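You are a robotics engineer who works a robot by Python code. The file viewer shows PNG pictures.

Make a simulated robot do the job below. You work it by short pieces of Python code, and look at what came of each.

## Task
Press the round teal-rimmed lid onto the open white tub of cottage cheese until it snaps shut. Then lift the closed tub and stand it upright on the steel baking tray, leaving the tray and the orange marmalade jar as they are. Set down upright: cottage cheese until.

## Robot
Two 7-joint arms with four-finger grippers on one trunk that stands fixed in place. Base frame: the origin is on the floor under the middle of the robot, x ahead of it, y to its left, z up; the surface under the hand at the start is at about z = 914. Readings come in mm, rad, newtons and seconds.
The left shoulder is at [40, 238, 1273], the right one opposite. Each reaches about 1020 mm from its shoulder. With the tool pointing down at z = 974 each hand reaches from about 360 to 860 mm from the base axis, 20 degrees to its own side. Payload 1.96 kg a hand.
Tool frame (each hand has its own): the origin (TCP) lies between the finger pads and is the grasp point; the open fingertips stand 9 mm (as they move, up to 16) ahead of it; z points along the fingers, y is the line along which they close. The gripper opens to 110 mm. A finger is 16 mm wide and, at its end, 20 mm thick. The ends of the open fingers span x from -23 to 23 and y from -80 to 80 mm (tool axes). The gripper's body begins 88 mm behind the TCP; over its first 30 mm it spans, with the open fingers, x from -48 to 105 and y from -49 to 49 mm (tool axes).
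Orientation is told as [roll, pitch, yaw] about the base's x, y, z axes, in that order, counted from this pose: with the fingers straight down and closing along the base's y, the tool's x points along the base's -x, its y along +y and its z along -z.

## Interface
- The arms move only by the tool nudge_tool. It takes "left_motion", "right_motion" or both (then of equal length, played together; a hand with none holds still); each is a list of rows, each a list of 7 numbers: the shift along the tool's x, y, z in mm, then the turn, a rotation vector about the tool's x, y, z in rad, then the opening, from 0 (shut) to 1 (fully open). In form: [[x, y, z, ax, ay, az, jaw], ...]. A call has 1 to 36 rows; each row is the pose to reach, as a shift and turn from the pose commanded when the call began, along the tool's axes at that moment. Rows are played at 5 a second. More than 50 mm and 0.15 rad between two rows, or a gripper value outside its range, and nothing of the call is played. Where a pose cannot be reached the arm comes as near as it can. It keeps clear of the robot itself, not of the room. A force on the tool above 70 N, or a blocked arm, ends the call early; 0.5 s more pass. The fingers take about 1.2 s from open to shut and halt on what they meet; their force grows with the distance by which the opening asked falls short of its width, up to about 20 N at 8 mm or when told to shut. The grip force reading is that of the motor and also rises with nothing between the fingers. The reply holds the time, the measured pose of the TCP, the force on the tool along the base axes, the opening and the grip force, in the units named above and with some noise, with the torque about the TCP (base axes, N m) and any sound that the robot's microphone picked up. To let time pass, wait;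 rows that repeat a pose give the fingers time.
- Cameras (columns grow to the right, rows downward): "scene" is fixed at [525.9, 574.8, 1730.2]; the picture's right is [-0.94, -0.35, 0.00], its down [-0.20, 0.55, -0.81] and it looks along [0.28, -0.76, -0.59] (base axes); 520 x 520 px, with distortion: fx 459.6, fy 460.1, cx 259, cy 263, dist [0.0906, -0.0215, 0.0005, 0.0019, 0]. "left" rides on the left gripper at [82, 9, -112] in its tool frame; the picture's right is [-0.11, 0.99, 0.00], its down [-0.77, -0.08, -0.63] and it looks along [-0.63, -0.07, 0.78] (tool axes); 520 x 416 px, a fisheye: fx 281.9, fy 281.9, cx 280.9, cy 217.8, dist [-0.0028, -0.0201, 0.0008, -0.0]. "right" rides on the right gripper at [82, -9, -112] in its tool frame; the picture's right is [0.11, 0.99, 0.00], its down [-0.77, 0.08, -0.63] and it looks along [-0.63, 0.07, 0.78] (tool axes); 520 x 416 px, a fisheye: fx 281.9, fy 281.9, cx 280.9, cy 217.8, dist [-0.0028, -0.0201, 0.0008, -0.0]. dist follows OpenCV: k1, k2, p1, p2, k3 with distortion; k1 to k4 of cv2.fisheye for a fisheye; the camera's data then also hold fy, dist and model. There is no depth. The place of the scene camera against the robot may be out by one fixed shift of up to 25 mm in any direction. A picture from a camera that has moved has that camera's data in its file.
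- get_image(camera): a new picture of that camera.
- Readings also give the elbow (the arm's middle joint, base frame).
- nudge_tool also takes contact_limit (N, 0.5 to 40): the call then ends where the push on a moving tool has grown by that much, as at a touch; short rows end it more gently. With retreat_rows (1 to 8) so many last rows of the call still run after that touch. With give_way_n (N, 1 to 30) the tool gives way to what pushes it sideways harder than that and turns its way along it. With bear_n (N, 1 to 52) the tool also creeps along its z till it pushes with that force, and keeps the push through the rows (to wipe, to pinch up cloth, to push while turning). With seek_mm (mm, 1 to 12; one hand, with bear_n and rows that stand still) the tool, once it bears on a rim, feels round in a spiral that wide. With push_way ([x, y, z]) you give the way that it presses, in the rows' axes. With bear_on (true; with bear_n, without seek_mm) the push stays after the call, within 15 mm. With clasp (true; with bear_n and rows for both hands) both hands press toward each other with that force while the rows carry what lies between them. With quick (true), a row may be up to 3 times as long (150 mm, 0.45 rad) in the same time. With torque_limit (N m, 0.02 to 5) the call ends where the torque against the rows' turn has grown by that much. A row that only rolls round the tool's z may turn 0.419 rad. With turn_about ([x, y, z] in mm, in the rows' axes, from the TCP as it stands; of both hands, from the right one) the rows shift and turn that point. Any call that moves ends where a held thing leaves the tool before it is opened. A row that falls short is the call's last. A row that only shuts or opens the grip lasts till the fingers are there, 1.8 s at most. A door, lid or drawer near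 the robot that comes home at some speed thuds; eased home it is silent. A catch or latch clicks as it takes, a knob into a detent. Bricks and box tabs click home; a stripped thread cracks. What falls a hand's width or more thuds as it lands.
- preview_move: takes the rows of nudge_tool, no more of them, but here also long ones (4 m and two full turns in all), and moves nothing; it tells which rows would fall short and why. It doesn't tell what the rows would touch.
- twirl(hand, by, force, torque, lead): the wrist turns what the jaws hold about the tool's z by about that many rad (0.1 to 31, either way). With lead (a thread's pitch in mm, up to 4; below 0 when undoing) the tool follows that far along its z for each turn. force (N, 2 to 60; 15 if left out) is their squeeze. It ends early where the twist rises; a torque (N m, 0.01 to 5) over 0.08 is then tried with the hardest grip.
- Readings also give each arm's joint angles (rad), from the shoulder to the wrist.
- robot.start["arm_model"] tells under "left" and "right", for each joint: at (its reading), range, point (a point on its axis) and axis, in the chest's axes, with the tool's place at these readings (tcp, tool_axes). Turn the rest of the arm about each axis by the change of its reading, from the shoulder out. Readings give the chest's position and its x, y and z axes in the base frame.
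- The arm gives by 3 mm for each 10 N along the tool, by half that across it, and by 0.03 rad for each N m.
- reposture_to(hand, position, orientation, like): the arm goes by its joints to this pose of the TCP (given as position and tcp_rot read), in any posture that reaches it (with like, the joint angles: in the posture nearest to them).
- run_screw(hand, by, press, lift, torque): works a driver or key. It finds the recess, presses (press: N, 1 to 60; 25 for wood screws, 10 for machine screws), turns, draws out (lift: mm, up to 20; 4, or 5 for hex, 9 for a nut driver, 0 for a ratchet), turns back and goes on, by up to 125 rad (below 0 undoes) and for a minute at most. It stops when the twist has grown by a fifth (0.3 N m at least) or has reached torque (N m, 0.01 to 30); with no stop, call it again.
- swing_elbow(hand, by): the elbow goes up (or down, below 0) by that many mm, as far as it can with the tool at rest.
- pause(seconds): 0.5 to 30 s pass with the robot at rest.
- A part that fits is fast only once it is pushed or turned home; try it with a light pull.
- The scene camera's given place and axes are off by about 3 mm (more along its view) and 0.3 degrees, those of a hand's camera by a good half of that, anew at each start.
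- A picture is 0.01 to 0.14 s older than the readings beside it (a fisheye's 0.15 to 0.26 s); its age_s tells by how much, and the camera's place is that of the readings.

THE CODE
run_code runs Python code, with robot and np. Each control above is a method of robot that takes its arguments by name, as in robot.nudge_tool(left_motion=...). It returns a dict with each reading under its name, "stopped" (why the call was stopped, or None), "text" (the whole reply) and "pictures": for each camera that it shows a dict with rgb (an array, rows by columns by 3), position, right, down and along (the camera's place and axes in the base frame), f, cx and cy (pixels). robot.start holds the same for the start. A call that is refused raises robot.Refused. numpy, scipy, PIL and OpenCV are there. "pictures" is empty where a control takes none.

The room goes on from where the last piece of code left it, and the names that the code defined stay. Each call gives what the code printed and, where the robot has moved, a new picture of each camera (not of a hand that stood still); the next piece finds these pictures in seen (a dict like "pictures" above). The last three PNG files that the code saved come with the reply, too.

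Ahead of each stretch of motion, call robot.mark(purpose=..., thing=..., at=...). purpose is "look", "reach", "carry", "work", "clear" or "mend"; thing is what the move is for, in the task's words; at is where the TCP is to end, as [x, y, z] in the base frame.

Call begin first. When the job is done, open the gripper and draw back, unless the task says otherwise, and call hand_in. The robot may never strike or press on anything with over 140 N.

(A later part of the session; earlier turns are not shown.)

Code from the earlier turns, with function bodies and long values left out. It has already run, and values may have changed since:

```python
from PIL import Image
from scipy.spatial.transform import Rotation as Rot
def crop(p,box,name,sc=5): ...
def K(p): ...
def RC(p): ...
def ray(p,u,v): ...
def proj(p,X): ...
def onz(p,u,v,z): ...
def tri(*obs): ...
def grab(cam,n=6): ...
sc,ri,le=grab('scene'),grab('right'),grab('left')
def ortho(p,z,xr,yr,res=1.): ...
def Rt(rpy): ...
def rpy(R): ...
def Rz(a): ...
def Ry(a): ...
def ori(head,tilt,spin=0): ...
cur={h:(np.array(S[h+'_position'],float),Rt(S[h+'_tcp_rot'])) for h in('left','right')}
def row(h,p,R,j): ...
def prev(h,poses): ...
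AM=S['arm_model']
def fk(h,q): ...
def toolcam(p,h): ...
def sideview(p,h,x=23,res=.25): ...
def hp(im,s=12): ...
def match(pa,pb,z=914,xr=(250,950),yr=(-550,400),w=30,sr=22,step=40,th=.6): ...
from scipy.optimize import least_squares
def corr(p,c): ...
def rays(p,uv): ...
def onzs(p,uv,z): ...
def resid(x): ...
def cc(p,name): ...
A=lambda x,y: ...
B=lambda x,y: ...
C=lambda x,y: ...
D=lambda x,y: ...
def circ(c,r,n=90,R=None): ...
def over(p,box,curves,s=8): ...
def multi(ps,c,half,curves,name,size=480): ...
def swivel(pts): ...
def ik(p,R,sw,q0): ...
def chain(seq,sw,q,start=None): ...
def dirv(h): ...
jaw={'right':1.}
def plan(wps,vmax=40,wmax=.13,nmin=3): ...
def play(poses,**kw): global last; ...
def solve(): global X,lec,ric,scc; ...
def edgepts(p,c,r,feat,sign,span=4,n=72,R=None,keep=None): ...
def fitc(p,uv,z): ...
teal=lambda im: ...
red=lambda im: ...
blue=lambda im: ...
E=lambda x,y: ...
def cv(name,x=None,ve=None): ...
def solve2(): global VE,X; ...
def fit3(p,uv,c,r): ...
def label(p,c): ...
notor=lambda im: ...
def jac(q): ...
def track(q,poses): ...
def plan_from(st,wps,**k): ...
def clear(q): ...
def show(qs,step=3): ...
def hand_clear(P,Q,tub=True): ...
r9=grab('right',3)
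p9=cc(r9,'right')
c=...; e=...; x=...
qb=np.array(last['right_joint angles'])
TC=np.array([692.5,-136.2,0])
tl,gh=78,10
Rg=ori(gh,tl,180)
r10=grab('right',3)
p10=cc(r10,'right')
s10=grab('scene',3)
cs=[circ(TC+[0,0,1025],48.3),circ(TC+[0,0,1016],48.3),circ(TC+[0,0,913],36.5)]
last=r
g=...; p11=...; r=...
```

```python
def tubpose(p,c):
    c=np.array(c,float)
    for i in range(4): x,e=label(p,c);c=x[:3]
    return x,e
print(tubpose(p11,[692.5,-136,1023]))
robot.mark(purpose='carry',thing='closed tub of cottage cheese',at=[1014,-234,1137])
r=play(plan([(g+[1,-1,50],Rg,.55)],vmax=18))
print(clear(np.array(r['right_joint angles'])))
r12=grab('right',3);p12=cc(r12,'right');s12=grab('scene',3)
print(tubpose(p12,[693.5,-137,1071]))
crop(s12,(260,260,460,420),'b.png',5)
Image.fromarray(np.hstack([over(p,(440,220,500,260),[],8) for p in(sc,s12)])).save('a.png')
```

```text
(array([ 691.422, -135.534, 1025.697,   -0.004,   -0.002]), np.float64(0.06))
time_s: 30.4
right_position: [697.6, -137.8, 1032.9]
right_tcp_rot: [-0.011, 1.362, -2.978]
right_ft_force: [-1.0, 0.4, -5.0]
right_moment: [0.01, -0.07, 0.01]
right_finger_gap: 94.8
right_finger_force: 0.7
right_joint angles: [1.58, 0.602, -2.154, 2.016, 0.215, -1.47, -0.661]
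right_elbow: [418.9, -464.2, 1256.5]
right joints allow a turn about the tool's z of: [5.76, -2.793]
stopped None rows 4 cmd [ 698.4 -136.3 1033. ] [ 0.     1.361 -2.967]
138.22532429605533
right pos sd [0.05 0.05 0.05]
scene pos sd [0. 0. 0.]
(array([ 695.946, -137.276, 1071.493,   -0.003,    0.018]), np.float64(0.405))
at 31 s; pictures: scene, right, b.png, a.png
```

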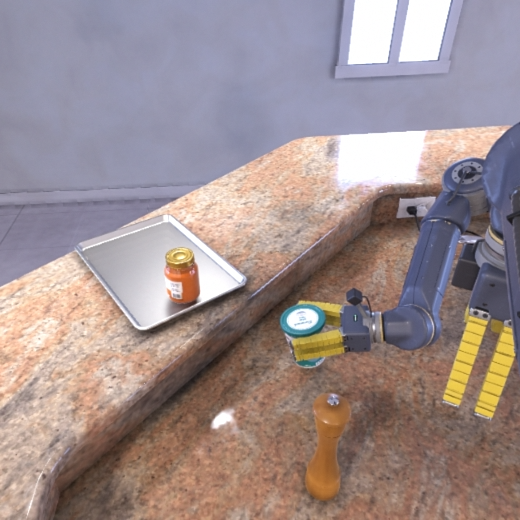

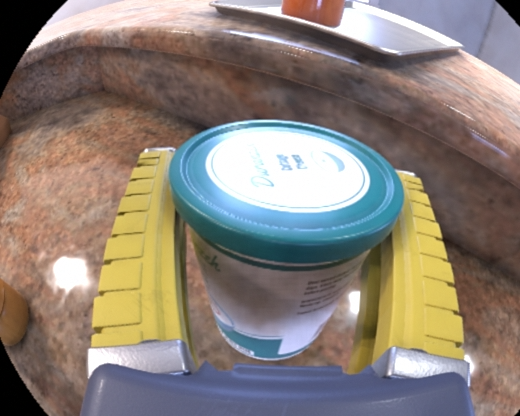

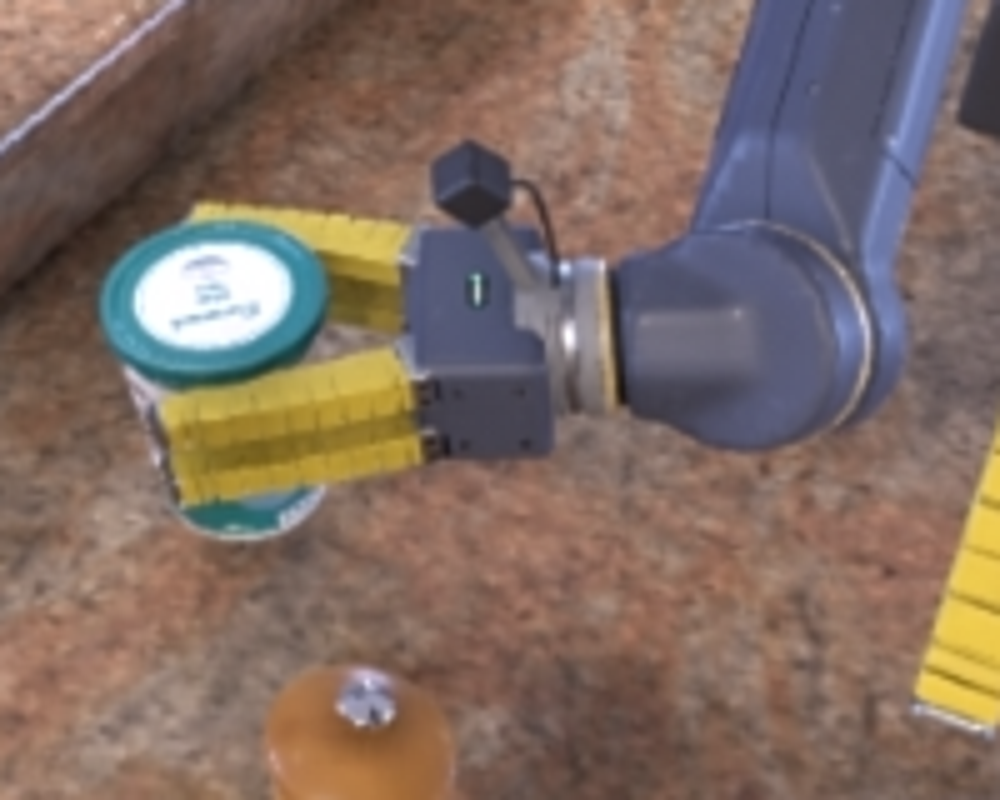

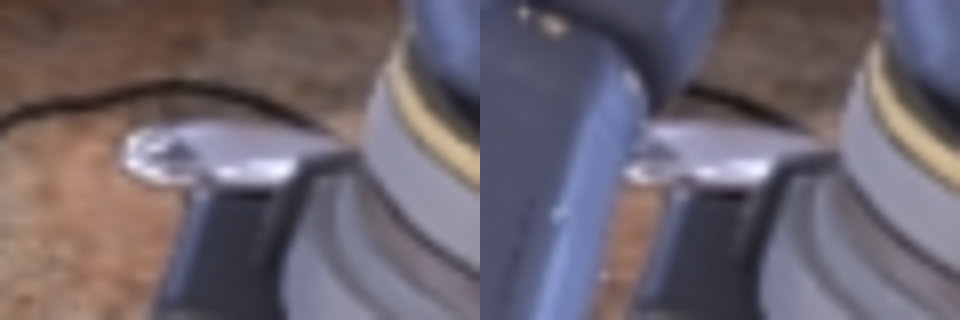

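```python
print(jaw,[k[2] for k in plan([(cur['right'][0]+[0,0,50],Rg,.55)],vmax=18)])
r=robot.pause(seconds=.5);print('\n'.join(l for l in r['text'].split('\n') if not l.startswith(('left','chest'))))
r13=grab('right',2);p13=cc(r13,'right');s13=grab('scene',3);l13=grab('left',3)
def Rn(a,b):
    n=np.array([a,b,1.]);n/=np.linalg.norm(n);v=np.cross([0,0,1],n);s=np.linalg.norm(v)
    return Rot.from_rotvec(v/s*np.arcsin(s)).as_matrix() if s>1e-9 else np.eye(3)
def tubpose(p,x):
    x=np.array(x,float)
    for sp in(5,4,2,1.5):
        uv=edgepts(p,x[:3],33.95,red,-1,sp,120,R=Rn(*x[3:]));x,e=fit3(p,uv,x[:3],33.95)
    return x.round(3),round(e,3)
def tubcurves(x):
    R=Rn(*x[3:]);n=R[:,2];return [circ(x[:3],33.95,R=R),circ(x[:3]+2*n,48.3,R=R),circ(x[:3]-7*n,48.3,R=R),circ(x[:3]-110.5*n,36.5,R=R)]
x,_=fit3(p13,[(206,160),(240,137),(285,133),(340,147),(370,180),(345,203),(295,207),(235,192)],[700,-137,1070],33.95)
x13,e=tubpose(p13,x);print(x13,e)
Image.fromarray(np.hstack([over(p11,(70,60,490,380),[],2),over(p13,(70,60,490,380),tubcurves(x13),2)])).save('a.png')
multi([cc(s13,'scene'),cc(l13,'left')],[680,-136,1020],110,[],'b.png',600)
```

```text
{'right': 0.55} [0.55, 0.55, 0.55, 0.55]
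time_s: 31.1
right_position: [697.8, -137.9, 1032.6]
right_tcp_rot: [-0.011, 1.362, -2.978]
right_ft_force: [0.6, -0.4, -4.3]
right_mean force: [0.1, -0.08, -4.84]
right_moment: [0.02, -0.09, 0.0]
right_finger_gap: 87.9
right_finger_force: 16.6
right_joint angles: [1.58, 0.602, -2.154, 2.014, 0.215, -1.471, -0.661]
right_elbow: [421.1, -466.5, 1258.2]
heard: pop
right pos sd [0. 0. 0.]
scene pos sd [0. 0. 0.]
left pos sd [0. 0. 0.]
[ 697.063 -136.576 1063.943    0.229    0.045] 0.09
at 32 s; pictures: scene, a.png, b.png
```

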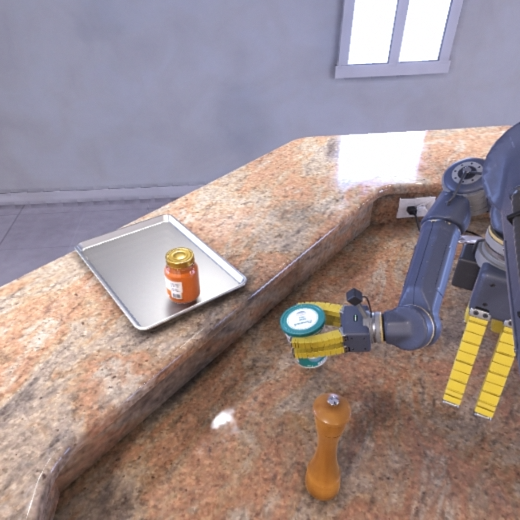

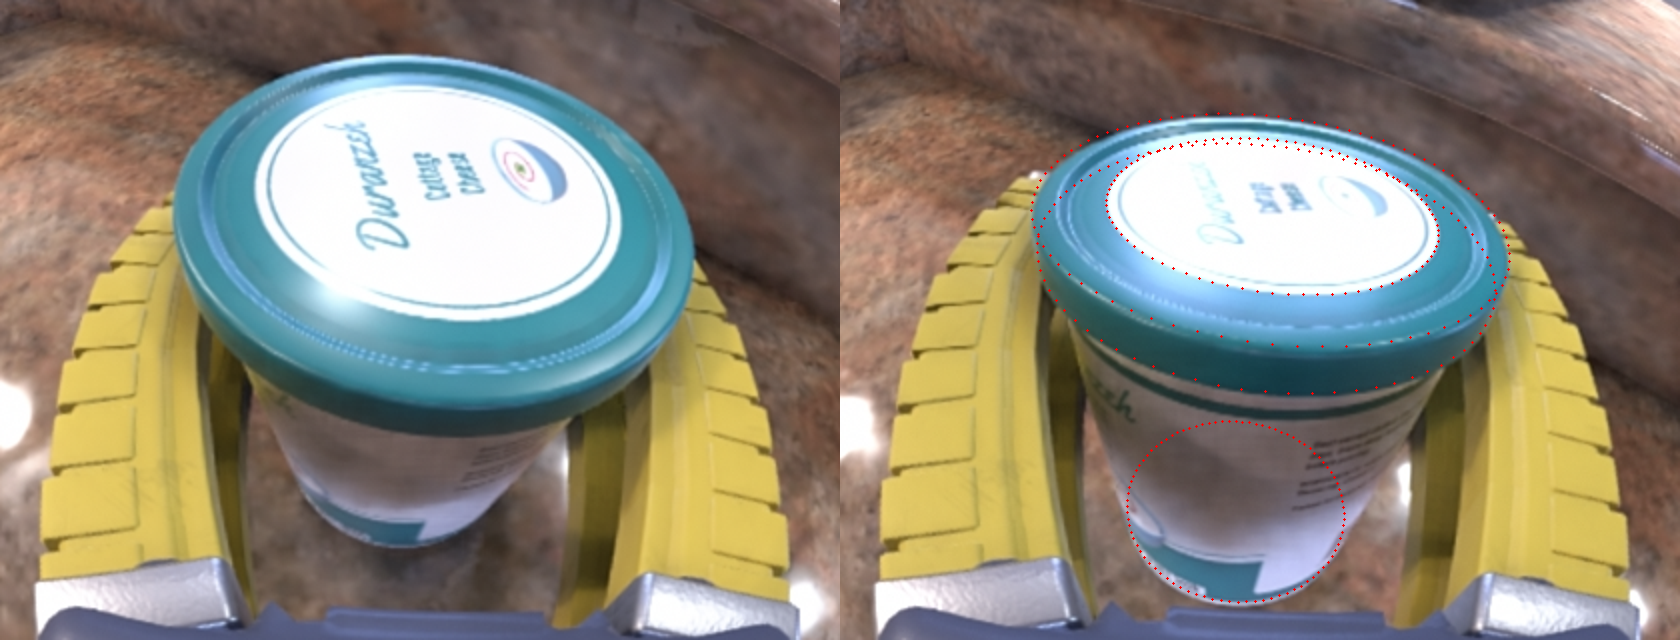

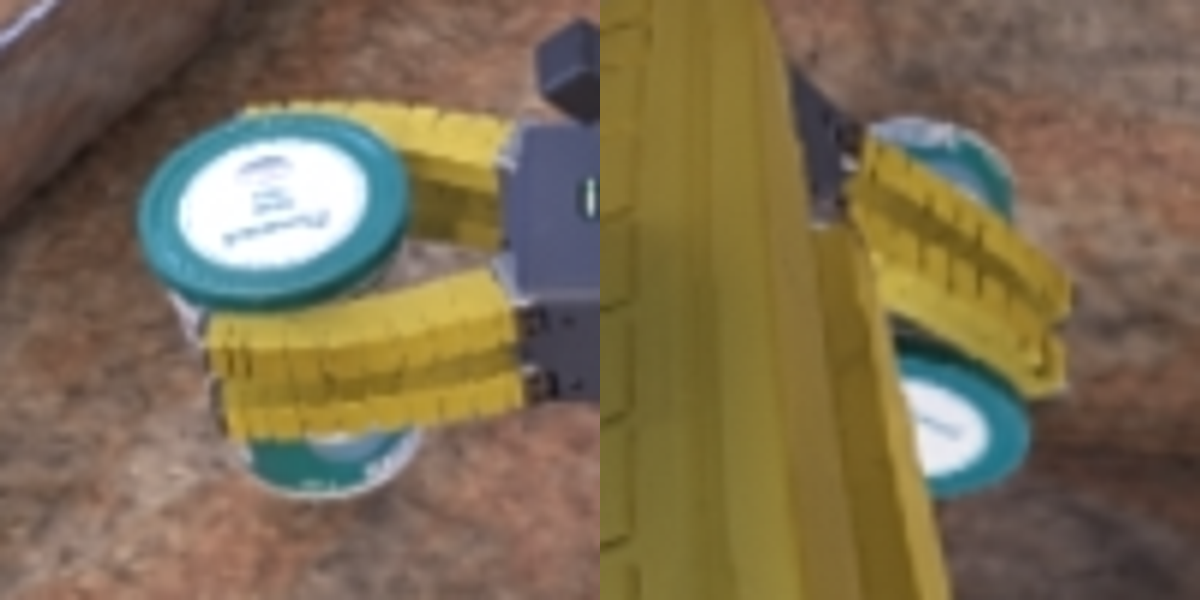

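```python
def ik3(p,R,j3,q0):
    def f(q):
        P,Q,pts=fk('right',q)
        return np.r_[(P-p)/100,Rot.from_matrix(Q@R.T).as_rotvec()*2,(q[2]-j3)*.5,(q-q0)*1e-3]
    return least_squares(f,q0).x
qn=np.array(r['right_joint angles'])
for P_,h in[([698,-136,993],10),([720,-100,993],0),([725,-70,993],0),([735,-60,993],-3),([745,-50,993],-3)]:
    out=[]
    for j3 in(-2.15,-2.0,-1.8):
        q=ik3(np.array(P_),ori(h,88,180),j3,qn);out.append((round(clear(q)),fk('right',q)[2][3].round()))
    print(P_,h,out,hand_clear(np.array(P_),ori(h,88,180)))
Pm=np.array(r['right_position']);Rm=Rt(r['right_tcp_rot']);n13=Rn(*x13[3:])[:,2]
print('label in tool',Rm.T@(x13[:3]-Pm),'axis',Rm.T@n13)
Image.fromarray(np.hstack([over(p10,(180,130,400,300),[],4),over(p13,(180,195,400,365),[],4)])).save('a.png')
```

```text
[698, -136, 993] 10 [(89, array([ 419., -455., 1195.])), (55, array([ 402., -471., 1164.])), (22, array([ 378., -484., 1123.]))] [  3. 157.  87. 219.  35.]
[720, -100, 993] 0 [(144, array([ 453., -382., 1196.])), (107, array([ 437., -401., 1161.])), (74, array([ 415., -416., 1115.]))] [-35. 121.  89. 199.  35.]
[725, -70, 993] 0 [(170, array([ 462., -353., 1196.])), (134, array([ 448., -372., 1160.])), (103, array([ 426., -388., 1113.]))] [-41.  91.  93. 191.  35.]
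[735, -60, 993] -3 [(192, array([ 468., -329., 1197.])), (157, array([ 455., -349., 1161.])), (127, array([ 434., -366., 1113.]))] [-35.  73.  89. 183.  35.]
[745, -50, 993] -3 [(203, array([ 470., -318., 1198.])), (169, array([ 458., -337., 1162.])), (140, array([ 438., -354., 1115.]))] [-24.  64.  83. 173.  35.]
label in tool [30.55623442 -1.50323556 -6.98116141] axis [ 0.99976848 -0.00669292  0.02044982]
at 32 s; pictures: a.png
```

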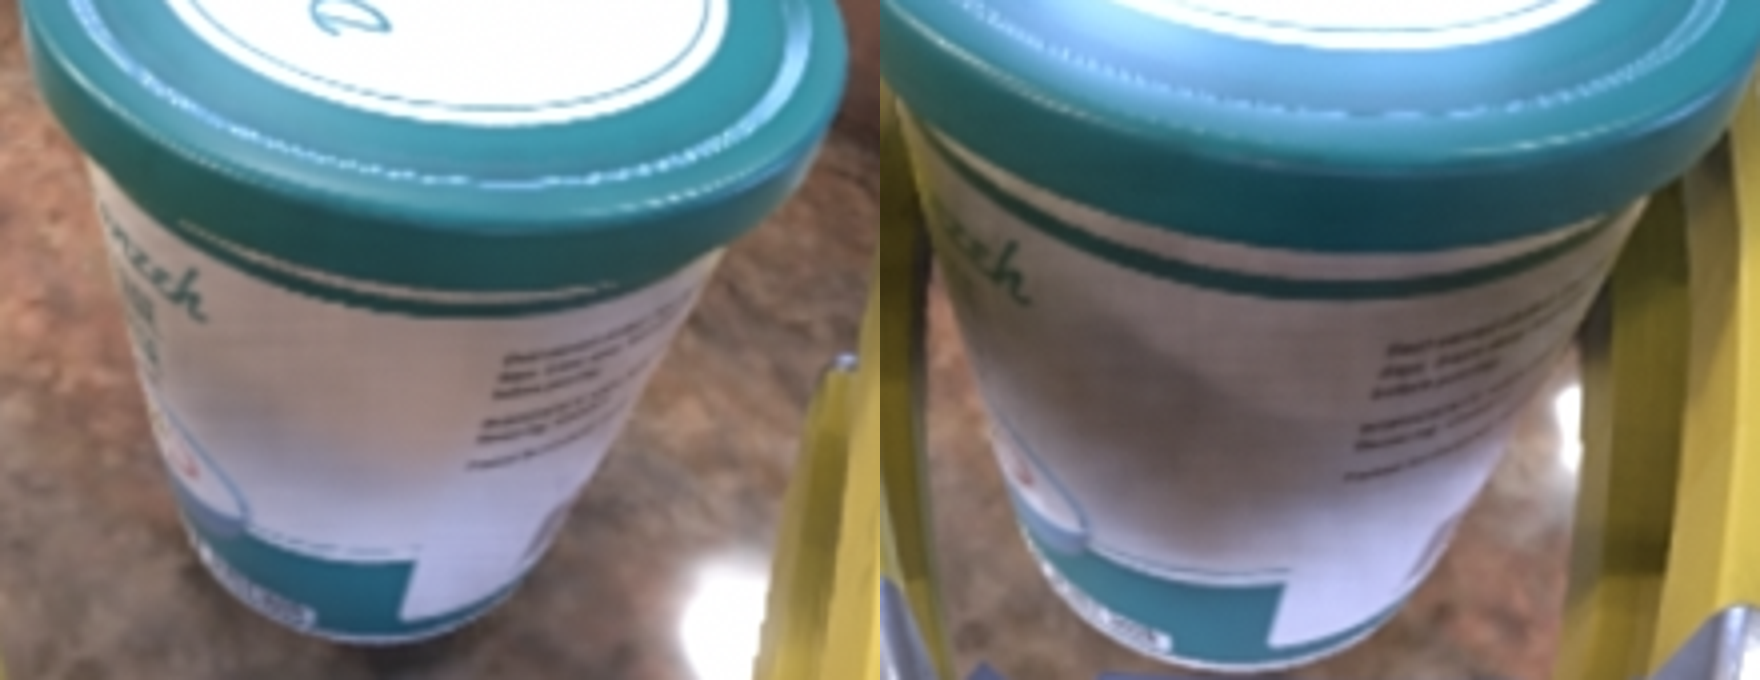

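```python
q_=toolcam(cv('sc'),'left')
ext=[]
for u,v in[(452,283),(460,260),(465,244)]:
    d=ray(q_,u,v)
    for yy in(-15,0,20): k=(q_['position']+d*(yy-q_['position'][1])/d[1]).round();ext.append(k)
print(ext)
gh=-3;Rs=ori(gh,88,180);PS=np.array([738,-62,0.])
if min(k[0] for k in ext[1::3])>-66:
    robot.mark(purpose='mend',thing='tub of cottage cheese',at=[738,-62,994])
    r=play(plan([([722,-92,1030],ori(2,81,180),.55),(PS+[0,0,1004],Rs,.55)],vmax=18,wmax=.06))
    print(clear(np.array(r['right_joint angles'])))
    r14=grab('right',2);p14=cc(r14,'right')
    Pm=np.array(r['right_position']);Rm=Rt(r['right_tcp_rot']);n=Rm@[1,-.007,.02]
    x14,e=tubpose(p14,[*(Pm+Rm@[30.5,-1.5,-7]),n[0]/n[2],n[1]/n[2]]);print(x14,e)
    Image.fromarray(over(p14,(70,60,490,380),tubcurves(x14),2)).save('a.png')
```

```text
[array([-47., -15., -82.]), array([-47.,   0., -93.]), array([ -46.,   20., -107.]), array([ -46.,  -15., -114.]), array([ -46.,    0., -123.]), array([ -46.,   20., -136.]), array([ -46.,  -15., -134.]), array([ -46.,    0., -143.]), array([ -46.,   20., -155.])]
time_s: 33.6
right_position: [740.5, -62.6, 1004.6]
right_tcp_rot: [-0.052, 1.532, 3.038]
right_ft_force: [-0.4, -0.5, -5.1]
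right_moment: [0.0, -0.05, -0.01]
right_finger_gap: 87.9
right_finger_force: 16.6
right_joint angles: [1.361, 0.328, -1.997, 1.71, 0.319, -1.854, -0.534]
right_elbow: [458.2, -352.4, 1171.8]
right joints allow a turn about the tool's z of: [5.236, -2.967]
stopped None rows 8 cmd [ 738.  -62. 1004.] [0.    1.536 3.089]
157.3275898206043
right pos sd [0.05 0.05 0.  ]
[ 732.547  -60.456 1036.306    0.06     0.003] 0.05
at 34 s; pictures: scene, right, a.png
```

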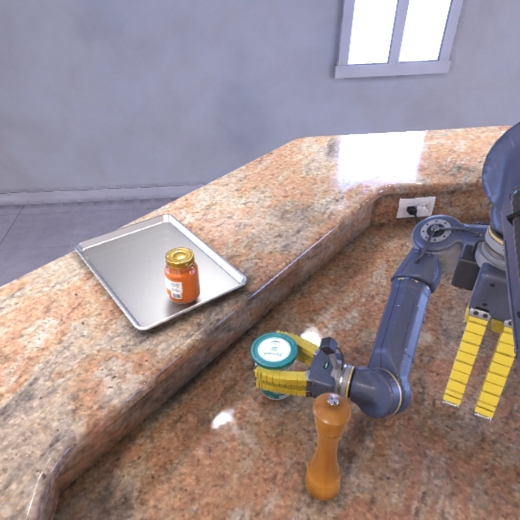

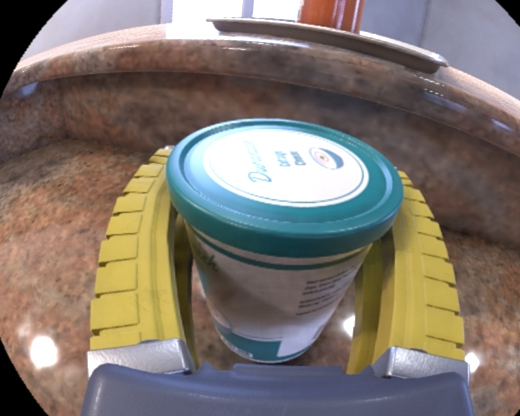

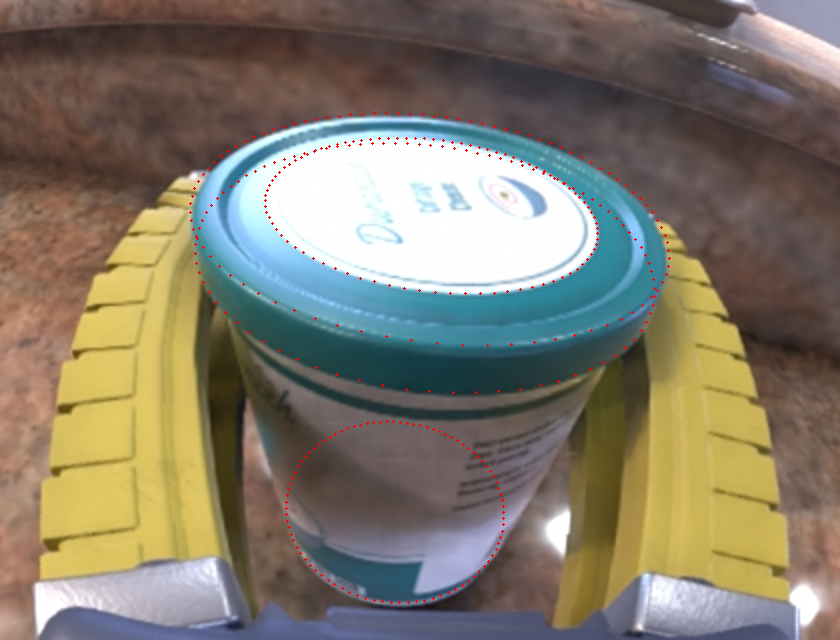

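```python
def axis6(q):
    m=AM['right'];R=np.eye(3)
    for i in range(5):
        a=np.array(m['axis'][i]);R=R@Rot.from_rotvec(a/np.linalg.norm(a)*(q[i]-m['at'][i])).as_matrix()
    return R@np.array(m['axis'][5])
a6=-axis6(np.array(r['right_joint angles']));print('bulge dir',a6.round(2))
assert a6[2]>-.2
Rs=ori(gh,91,180)
r=play([(PS+[0,0,1001],ori(gh,89.5,180),.55),(PS+[0,0,998],Rs,.55)]+[(PS+[0,0,z],Rs,.55) for z in(996,994,992,990,988)],contact_limit=4)
r15=grab('right',2);p15=cc(r15,'right')
print(tubpose(p15,[731,-60.5,1024,0,0]))
```

```text
bulge dir [-0.55 -0.72 -0.42]
Traceback (most recent call last):
  File "code37", line 8, in <module>
    assert a6[2]>-.2
           ^^^^^^^^^
AssertionError
at 34 s; pictures: none, as the robot has not moved
```

```python
Rs=ori(gh,89.5,180)
r=play([(PS+[0,0,z],Rs,.55) for z in(1001,998,996,994,992,990)],contact_limit=4)
r15=grab('right',2);p15=cc(r15,'right');s15=grab('scene',3)
x15,e=tubpose(p15,[731,-60.5,1025,.03,0]);print(x15,e)
crop(s15,(235,320,425,440),'b.png',5)
```

```text
time_s: 39.3
right_position: [738.4, -61.7, 995.8]
right_tcp_rot: [-0.3, 1.561, 2.79]
right_ft_force: [-0.6, -0.6, -4.9]
right_moment: [0.01, -0.07, 0.02]
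right_finger_gap: 87.9
right_finger_force: 16.6
right_joint angles: [1.339, 0.321, -2.002, 1.686, 0.279, -1.862, -0.515]
right_elbow: [457.5, -349.7, 1160.6]
right joints allow a turn about the tool's z of: [5.236, -2.967]
stopped in row 5 (right hand): the force on the tool changed by as much as was asked; the commanded pose now lies on the row's line, as far along as the tool got
stopped stopped in row 5 (right hand): the force on the tool changed by as much as was asked; the commanded pose now lies on the row's line, as far along as the tool got rows 6 cmd [738. -62. 990.] [0.    1.562 3.089]
right pos sd [0. 0. 0.]
scene pos sd [0. 0. 0.]
[ 731.606  -59.791 1026.445    0.026    0.004] 0.015
at 41 s; pictures: scene, right, b.png
```

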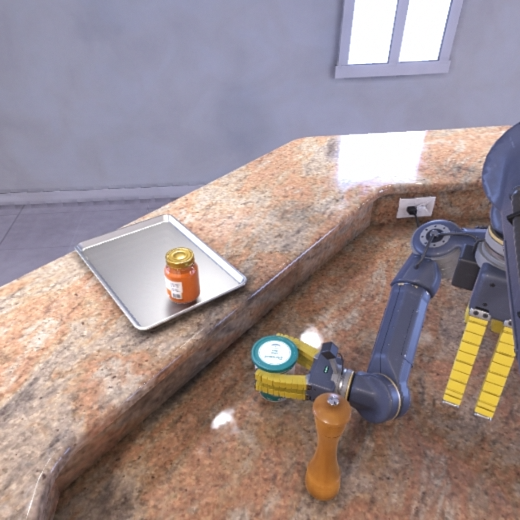

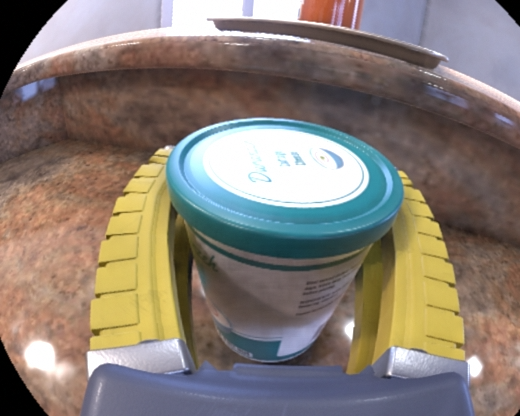

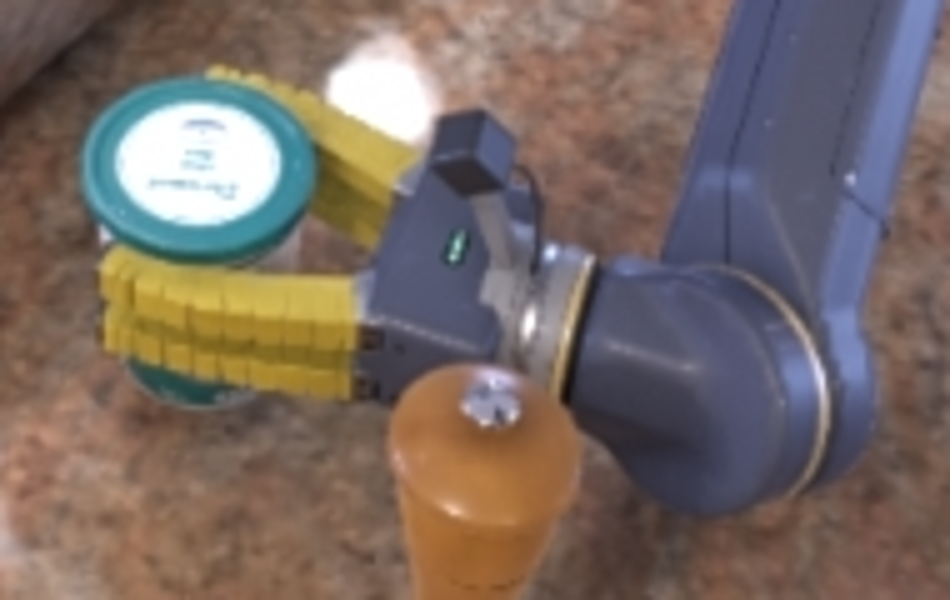

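```python
cur['right']=(np.array([738,-62,995.8]),Rs)
pd=PS+[0,0,994];T2=np.array([728.8,-60.3,0]);Rq=ori(gh,62,180)
robot.mark(purpose='mend',thing='round teal-rimmed lid',at=[726.5,-60,1051])
seg=plan_from((pd,Rs),[(T2-dirv(gh)*16+[0,0,996],ori(gh,86,180),1),(T2-dirv(gh)*19+[0,0,1040],ori(gh,70,180),1),(T2-dirv(gh)*10+[0,0,1064],Rq,1)],vmax=18,wmax=.1)
pe=T2-dirv(gh)*2.5+[0,0,1062]
r=play([(pd,Rs,.55),(pd,Rs,1)]+[(p,R,1) for p,R,_ in seg]+[(pe,Rq,.6),(pe,Rq,.15)])
print(clear(np.array(r['right_joint angles'])))
r16=grab('right',2);p16=cc(r16,'right');s16=grab('scene',3)
x=np.r_[T2[:2],1024,0,0]
Image.fromarray(over(p16,(70,60,490,380),tubcurves(x),2)).save('a.png');crop(s16,(235,280,425,420),'b.png',5)
```

```text
time_s: 45.2
right_position: [726.8, -61.7, 1062.2]
right_tcp_rot: [0.004, 1.079, 3.093]
right_ft_force: [-1.4, 0.4, -0.3]
right_moment: [-0.01, 0.0, 0.04]
right_finger_gap: 18.4
right_finger_force: 4.1
right_joint angles: [1.543, 0.394, -1.813, 1.852, 0.895, -1.705, -0.864]
right_elbow: [460.1, -379.8, 1252.9]
right joints allow a turn about the tool's z of: [4.887, -2.618]
stopped None rows 13 cmd [ 726.3  -60.2 1062. ] [0.    1.082 3.089]
187.825260757519
right pos sd [0. 0. 0.]
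scene pos sd [0. 0. 0.]
at 46 s; pictures: scene, right, a.png, b.png
```

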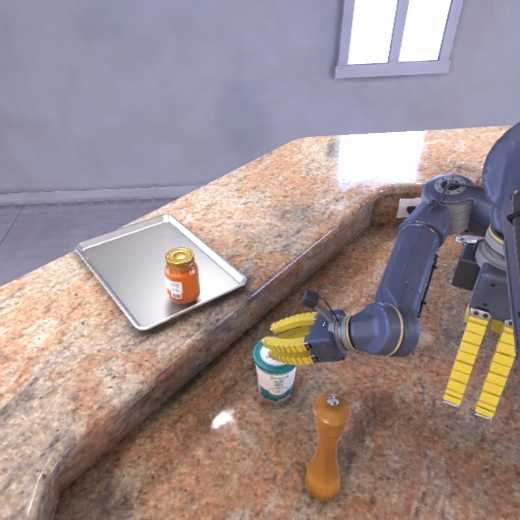

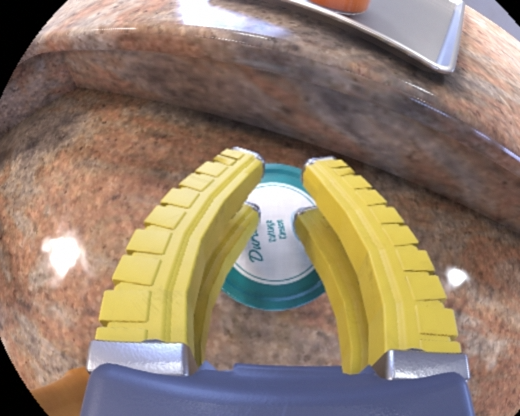

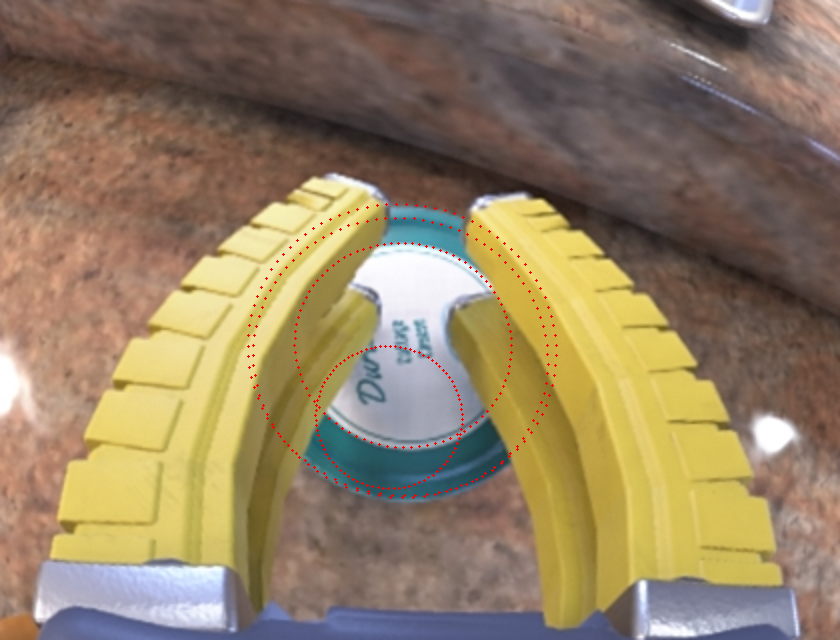

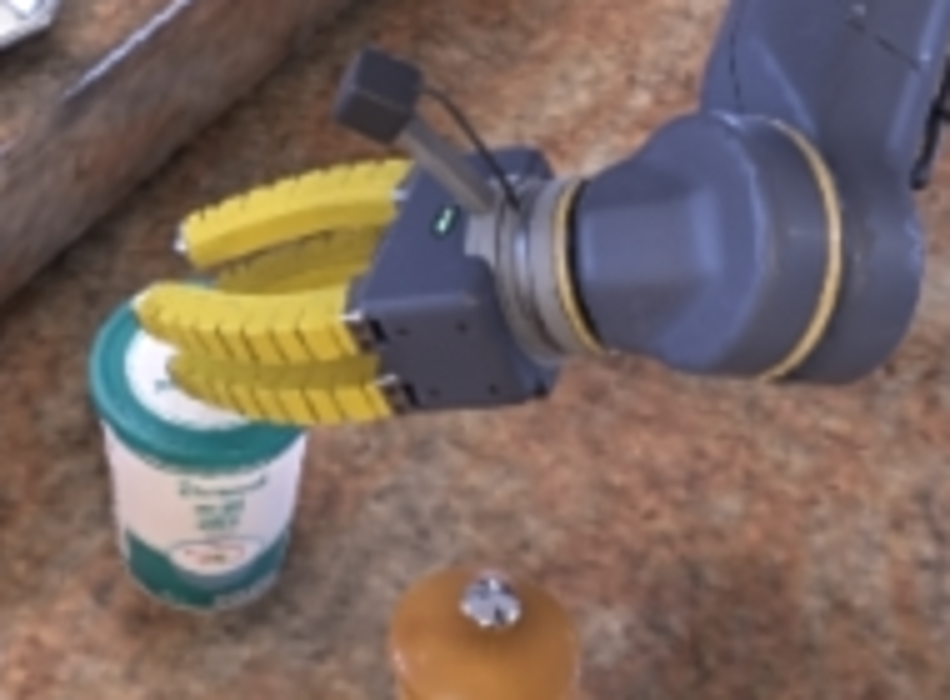

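```python
down=[float(a) for a in Rq.T@[0,0,-1]]
g=np.array([726,-60.2,1054.5])
r=play([(g,Rq,.15)]*9,bear_n=22,push_way=down)
r17=grab('right',2);p17=cc(r17,'right');s17=grab('scene',3)
Image.fromarray(over(p17,(70,60,490,380),tubcurves(x),2)).save('a.png');crop(s17,(235,280,425,420),'b.png',5)
```

```text
time_s: 48.3
right_position: [726.4, -60.3, 1049.2]
right_tcp_rot: [0.001, 1.093, 3.091]
right_ft_force: [1.9, -1.1, 21.8]
right_mean force: [0.57, -0.91, 19.13]
right_moment: [-0.03, -0.03, -0.02]
right_finger_gap: 18.4
right_finger_force: 4.2
right_joint angles: [1.517, 0.391, -1.822, 1.843, 0.852, -1.703, -0.852]
right_elbow: [460.1, -377.7, 1244.5]
right joints allow a turn about the tool's z of: [4.712, -2.618]
heard: snap
stopped None rows 9 cmd [ 726.   -60.2 1054.5] [0.    1.082 3.089]
right pos sd [0. 0. 0.]
scene pos sd [0. 0. 0.]
at 48 s; pictures: scene, right, a.png, b.png
```

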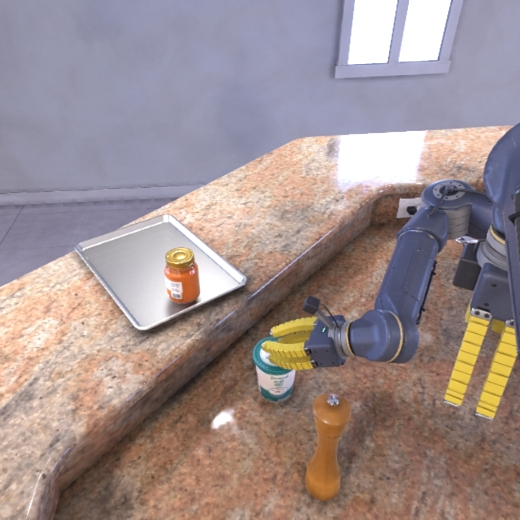

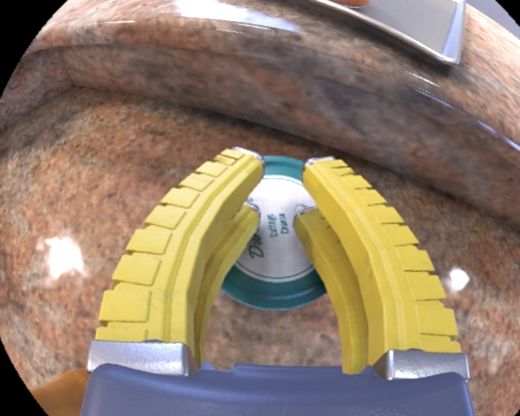

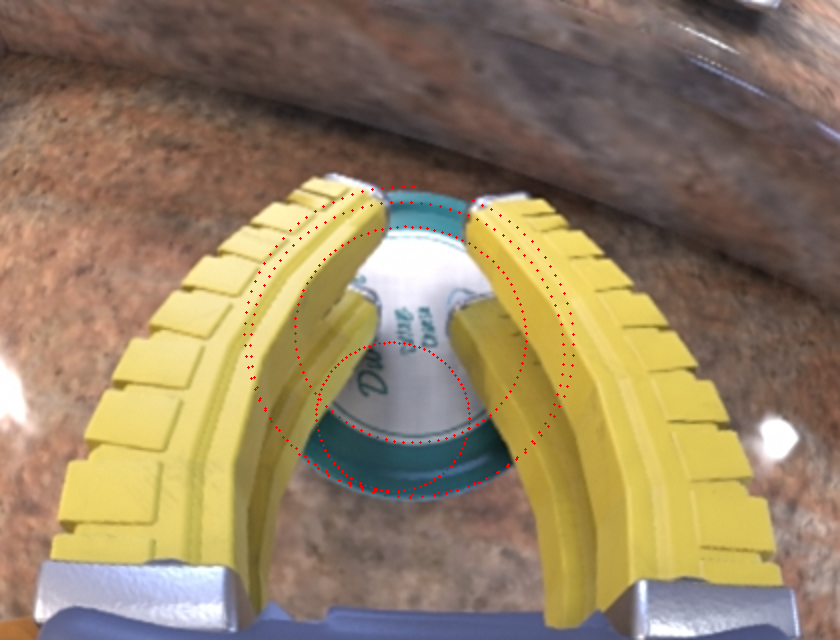

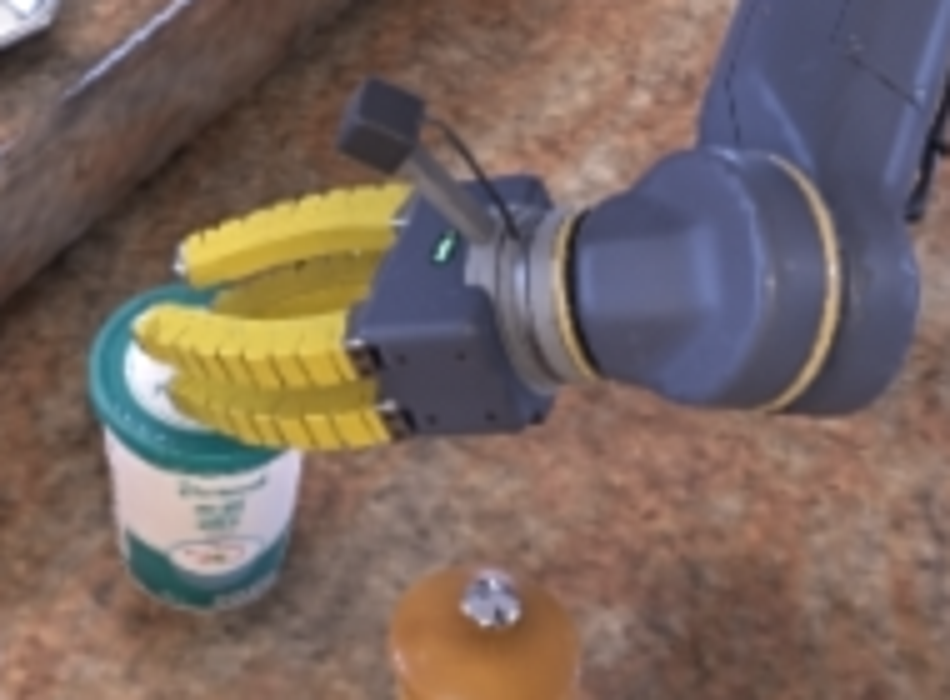

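```python
T2=np.array([728.0,-60.6,0]);gh=-9;tl=78;Rg=ori(gh,tl,180);g=T2+dirv(gh)*8+[0,0,973]
for j3 in(-1.8,-1.6,-1.4): print(j3,[round(clear(ik3(p,Rg,j3,np.array(r['right_joint angles'])))) for p in(g,g-dirv(gh)*24+[0,0,8])])
robot.mark(purpose='reach',thing='closed tub of cottage cheese',at=g.tolist())
cur['right']=(np.array([726,-60.2,1043.]),Rq)
pu=np.array([720,-59.8,1064.])
r=play([(np.array([725,-60.2,1058.]),Rq,.15),(pu,Rq,.45),(pu,Rq,1)])
if not r['stopped'] and r['right_finger_gap']>106:
    cur['right']=(np.array([*(pu[:2]+np.array(r['right_position'][:2]))/2,r['right_position'][2]]),Rq)
    r=play(plan([(T2-dirv(gh)*18+[0,0,1025],ori(gh+1,72,180),1),(g-dirv(gh)*22+[0,0,8],Rg,1)],vmax=20,wmax=.1))
    print(clear(np.array(r['right_joint angles'])))
    r18=grab('right',2);p18=cc(r18,'right')
    x18,e=tubpose(p18,np.r_[T2[:2],1024,0,0]);print(x18,e)
    Image.fromarray(np.hstack([over(p10,(70,0,490,380),[],2),over(p18,(70,0,490,380),tubcurves(x18),2)])).save('a.png')
```

```text
-1.8 [148, 145]
-1.6 [141, 138]
-1.4 [161, 161]
time_s: 49.8
right_position: [719.5, -60.7, 1060.8]
right_tcp_rot: [-0.009, 1.084, 3.082]
right_ft_force: [-0.1, -0.2, -0.1]
right_moment: [-0.02, -0.03, 0.03]
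right_finger_gap: 110.2
right_finger_force: 0.0
right_joint angles: [1.532, 0.4, -1.808, 1.876, 0.888, -1.73, -0.845]
right_elbow: [461.0, -381.3, 1247.3]
right joints allow a turn about the tool's z of: [4.712, -2.618]
stopped None rows 3 cmd [ 720.   -59.8 1064. ] [0.    1.082 3.089]
time_s: 51.7
right_position: [714.8, -57.3, 979.8]
right_tcp_rot: [-0.009, 1.355, 2.978]
right_ft_force: [-1.3, -0.4, -0.1]
right_moment: [-0.01, 0.0, -0.01]
right_finger_gap: 110.2
right_finger_force: 0.0
right_joint angles: [1.332, 0.304, -1.922, 1.752, 0.576, -1.976, -0.539]
right_elbow: [458.6, -341.3, 1161.4]
right joints allow a turn about the tool's z of: [4.887, -2.967]
stopped None rows 7 cmd [714.2 -58.4 981. ] [0.    1.361 2.985]
163.91344669362473
right pos sd [0. 0. 0.]
[ 728.079  -60.678 1024.338   -0.002    0.001] 0.009
at 52 s; pictures: scene, right, a.png
```

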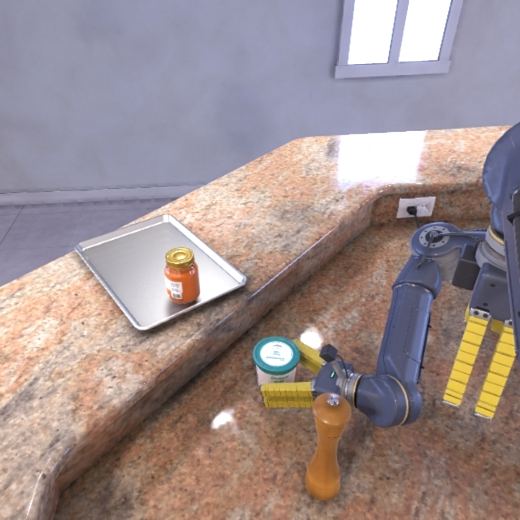

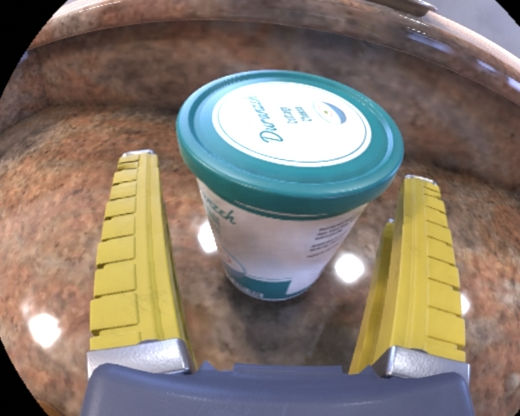

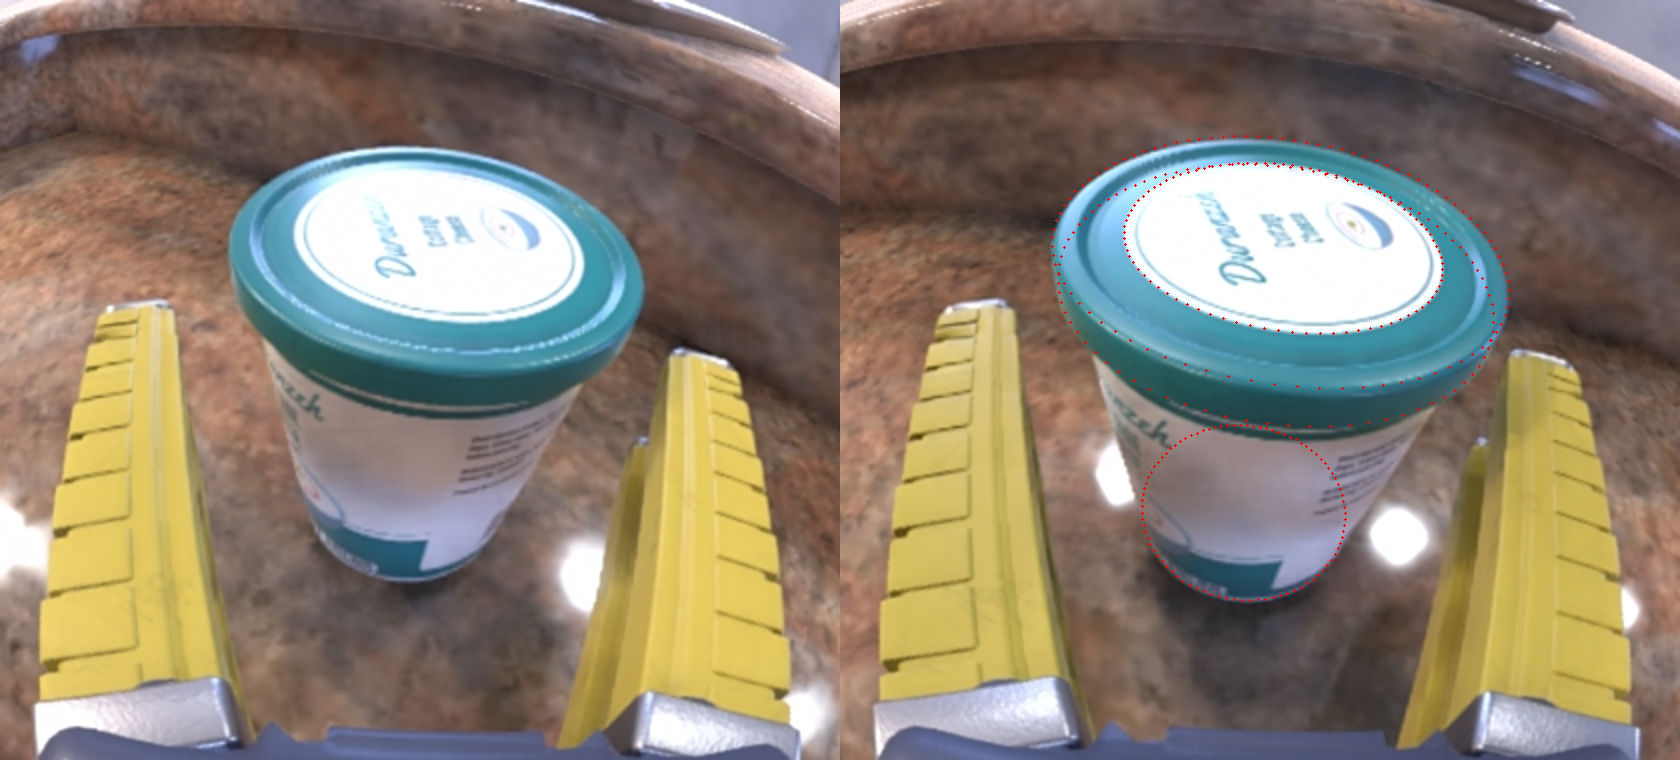

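```python
g=T2+dirv(gh)*8+[0,-.5,974]
r=play(plan([(g,Rg,1)],vmax=14)+[(g,Rg,0)])
if not r['stopped'] and 70<r['right_finger_gap']<92:
    robot.mark(purpose='carry',thing='closed tub of cottage cheese',at=[1014,-234,1129])
    r=play(plan([(g+[0,-2,45],Rg,0)],vmax=13))
r19=grab('right',2);p19=cc(r19,'right')
x19,e=tubpose(p19,np.r_[T2[:2]+[0,-2],1068,0,0]);print(x19,e)
Image.fromarray(over(p19,(70,0,490,380),tubcurves(x19),2)).save('a.png')
```

```text
time_s: 54.2
right_position: [736.6, -62.7, 973.8]
right_tcp_rot: [-0.014, 1.363, 2.973]
right_ft_force: [0.1, -0.5, -0.9]
right_moment: [0.0, 0.01, -0.02]
right_finger_gap: 83.8
right_finger_force: 15.6
right_joint angles: [1.342, 0.297, -1.941, 1.684, 0.536, -1.888, -0.56]
right_elbow: [459.5, -338.4, 1162.6]
right joints allow a turn about the tool's z of: [5.061, -2.967]
stopped None rows 4 cmd [735.9 -62.4 974. ] [0.    1.361 2.985]
time_s: 55.7
right_position: [735.8, -63.8, 1018.6]
right_tcp_rot: [-0.005, 1.366, 2.982]
right_ft_force: [0.1, 0.5, -4.8]
right_moment: [-0.01, -0.08, -0.03]
right_finger_gap: 83.8
right_finger_force: 15.5
right_joint angles: [1.398, 0.319, -1.904, 1.751, 0.6, -1.922, -0.593]
right_elbow: [461.2, -348.3, 1187.2]
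right joints allow a turn about the tool's z of: [4.887, -2.967]
stopped None rows 6 cmd [ 735.9  -64.4 1019. ] [0.    1.361 2.985]
right pos sd [0. 0. 0.]
[ 726.52   -62.628 1068.005   -0.004    0.001] 0.01
at 56 s; pictures: scene, right, a.png
```

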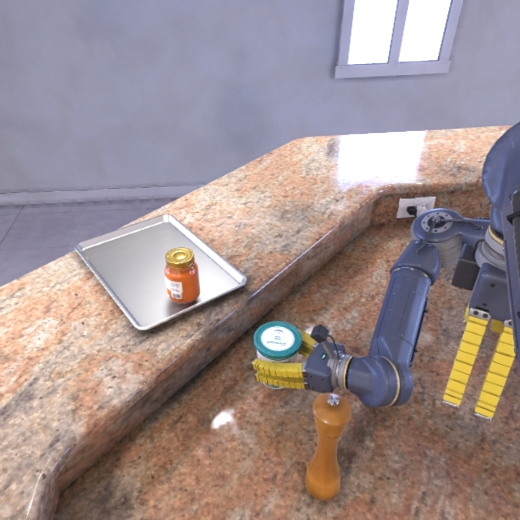

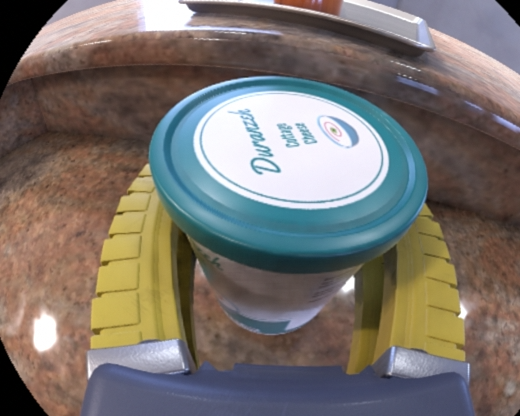

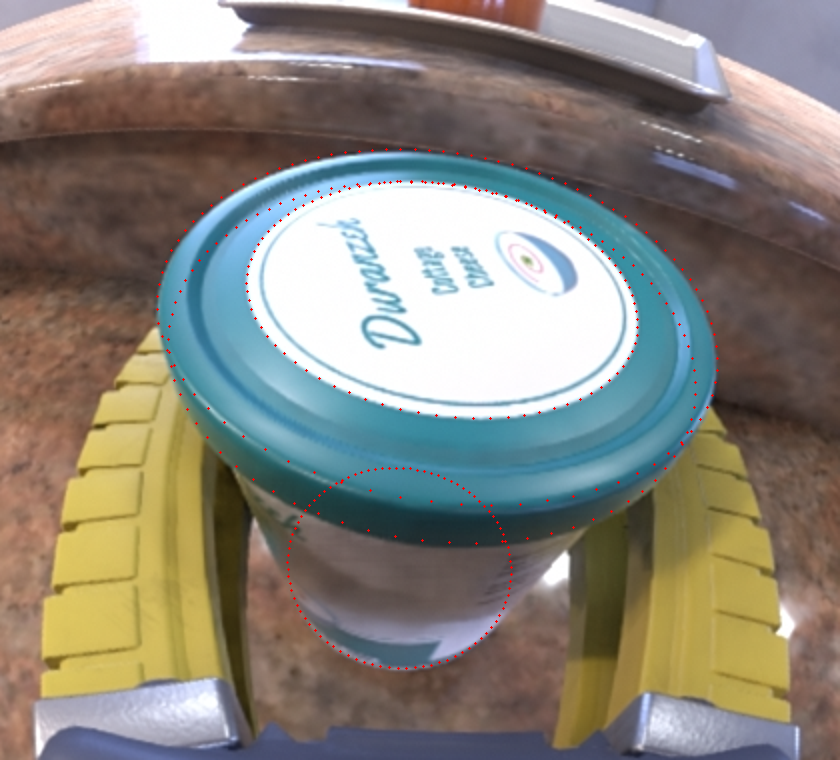

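```python
qn=np.array(r['right_joint angles'])
wps=[([746,-100,1130],ori(-10,tl,180),0),([810,-180,1185],ori(-10,tl,180),0),([905,-238,1178],ori(-5,tl,180),0),([990,-240,1160],ori(3,tl,180),0)]
pa=plan(wps,vmax=26)
qs=track(qn,pa)
for (p,R,_),q in list(zip(pa,qs))[::2]+[(pa[-1],qs[-1])]:
    print(p.round(),q.round(2),[round(clear(ik3(p,R,j3,q))) for j3 in(-1.9,-1.7,-1.5)],hand_clear(p,R)[1:4],round(np.linalg.norm(p[:2]-[9,0]-[963,-117])-85))
print(prev('right',[k[:2] for k in pa]+[([1017,-235,1150],ori(4,tl,180)),([1019,-235,1126],ori(4,tl,180))]))
```

```text
[ 736.  -65. 1025.] [ 1.41  0.32 -1.89  1.76  0.62 -1.93 -0.6 ] [173, 138, 131] [ 62.  89. 185.] 157
[ 738.  -73. 1068.] [ 1.46  0.35 -1.85  1.81  0.68 -1.95 -0.64] [187, 143, 122] [ 70.  86. 185.] 153
[ 743.  -90. 1113.] [ 1.53  0.4  -1.82  1.86  0.74 -1.95 -0.68] [203, 153, 118] [ 86.  86. 176.] 146
[ 753. -114. 1146.] [ 1.59  0.45 -1.81  1.87  0.77 -1.89 -0.74] [213, 162, 119] [110.  79. 157.] 134
[ 781. -150. 1175.] [ 1.66  0.51 -1.82  1.82  0.74 -1.74 -0.83] [219, 170, 124] [152.  74. 123.] 109
[ 815. -184. 1185.] [ 1.69  0.55 -1.85  1.73  0.68 -1.55 -0.93] [216, 170, 126] [197.  77.  91.] 86
[ 854. -217. 1183.] [ 1.69  0.57 -1.88  1.6   0.59 -1.32 -1.03] [208, 166, 124] [245.  75.  61.] 69
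[ 899. -237. 1179.] [ 1.69  0.55 -1.91  1.43  0.5  -1.07 -1.12] [202, 164, 127] [289.  67.  34.] 56
[ 946. -239. 1171.] [ 1.67  0.49 -1.93  1.22  0.42 -0.8  -1.2 ] [200, 167, 136] [323.  59.   9.] 40
[ 985. -240. 1161.] [ 1.64  0.42 -1.96  0.98  0.35 -0.54 -1.27] [202, 176, 154] [354.  50.   9.] 39
[ 990. -240. 1160.] [ 1.64  0.4  -1.96  0.95  0.34 -0.51 -1.28] [203, 179, 157] [358.  48.  11.] 39
every row is in reach
at 56 s; pictures: scene
```

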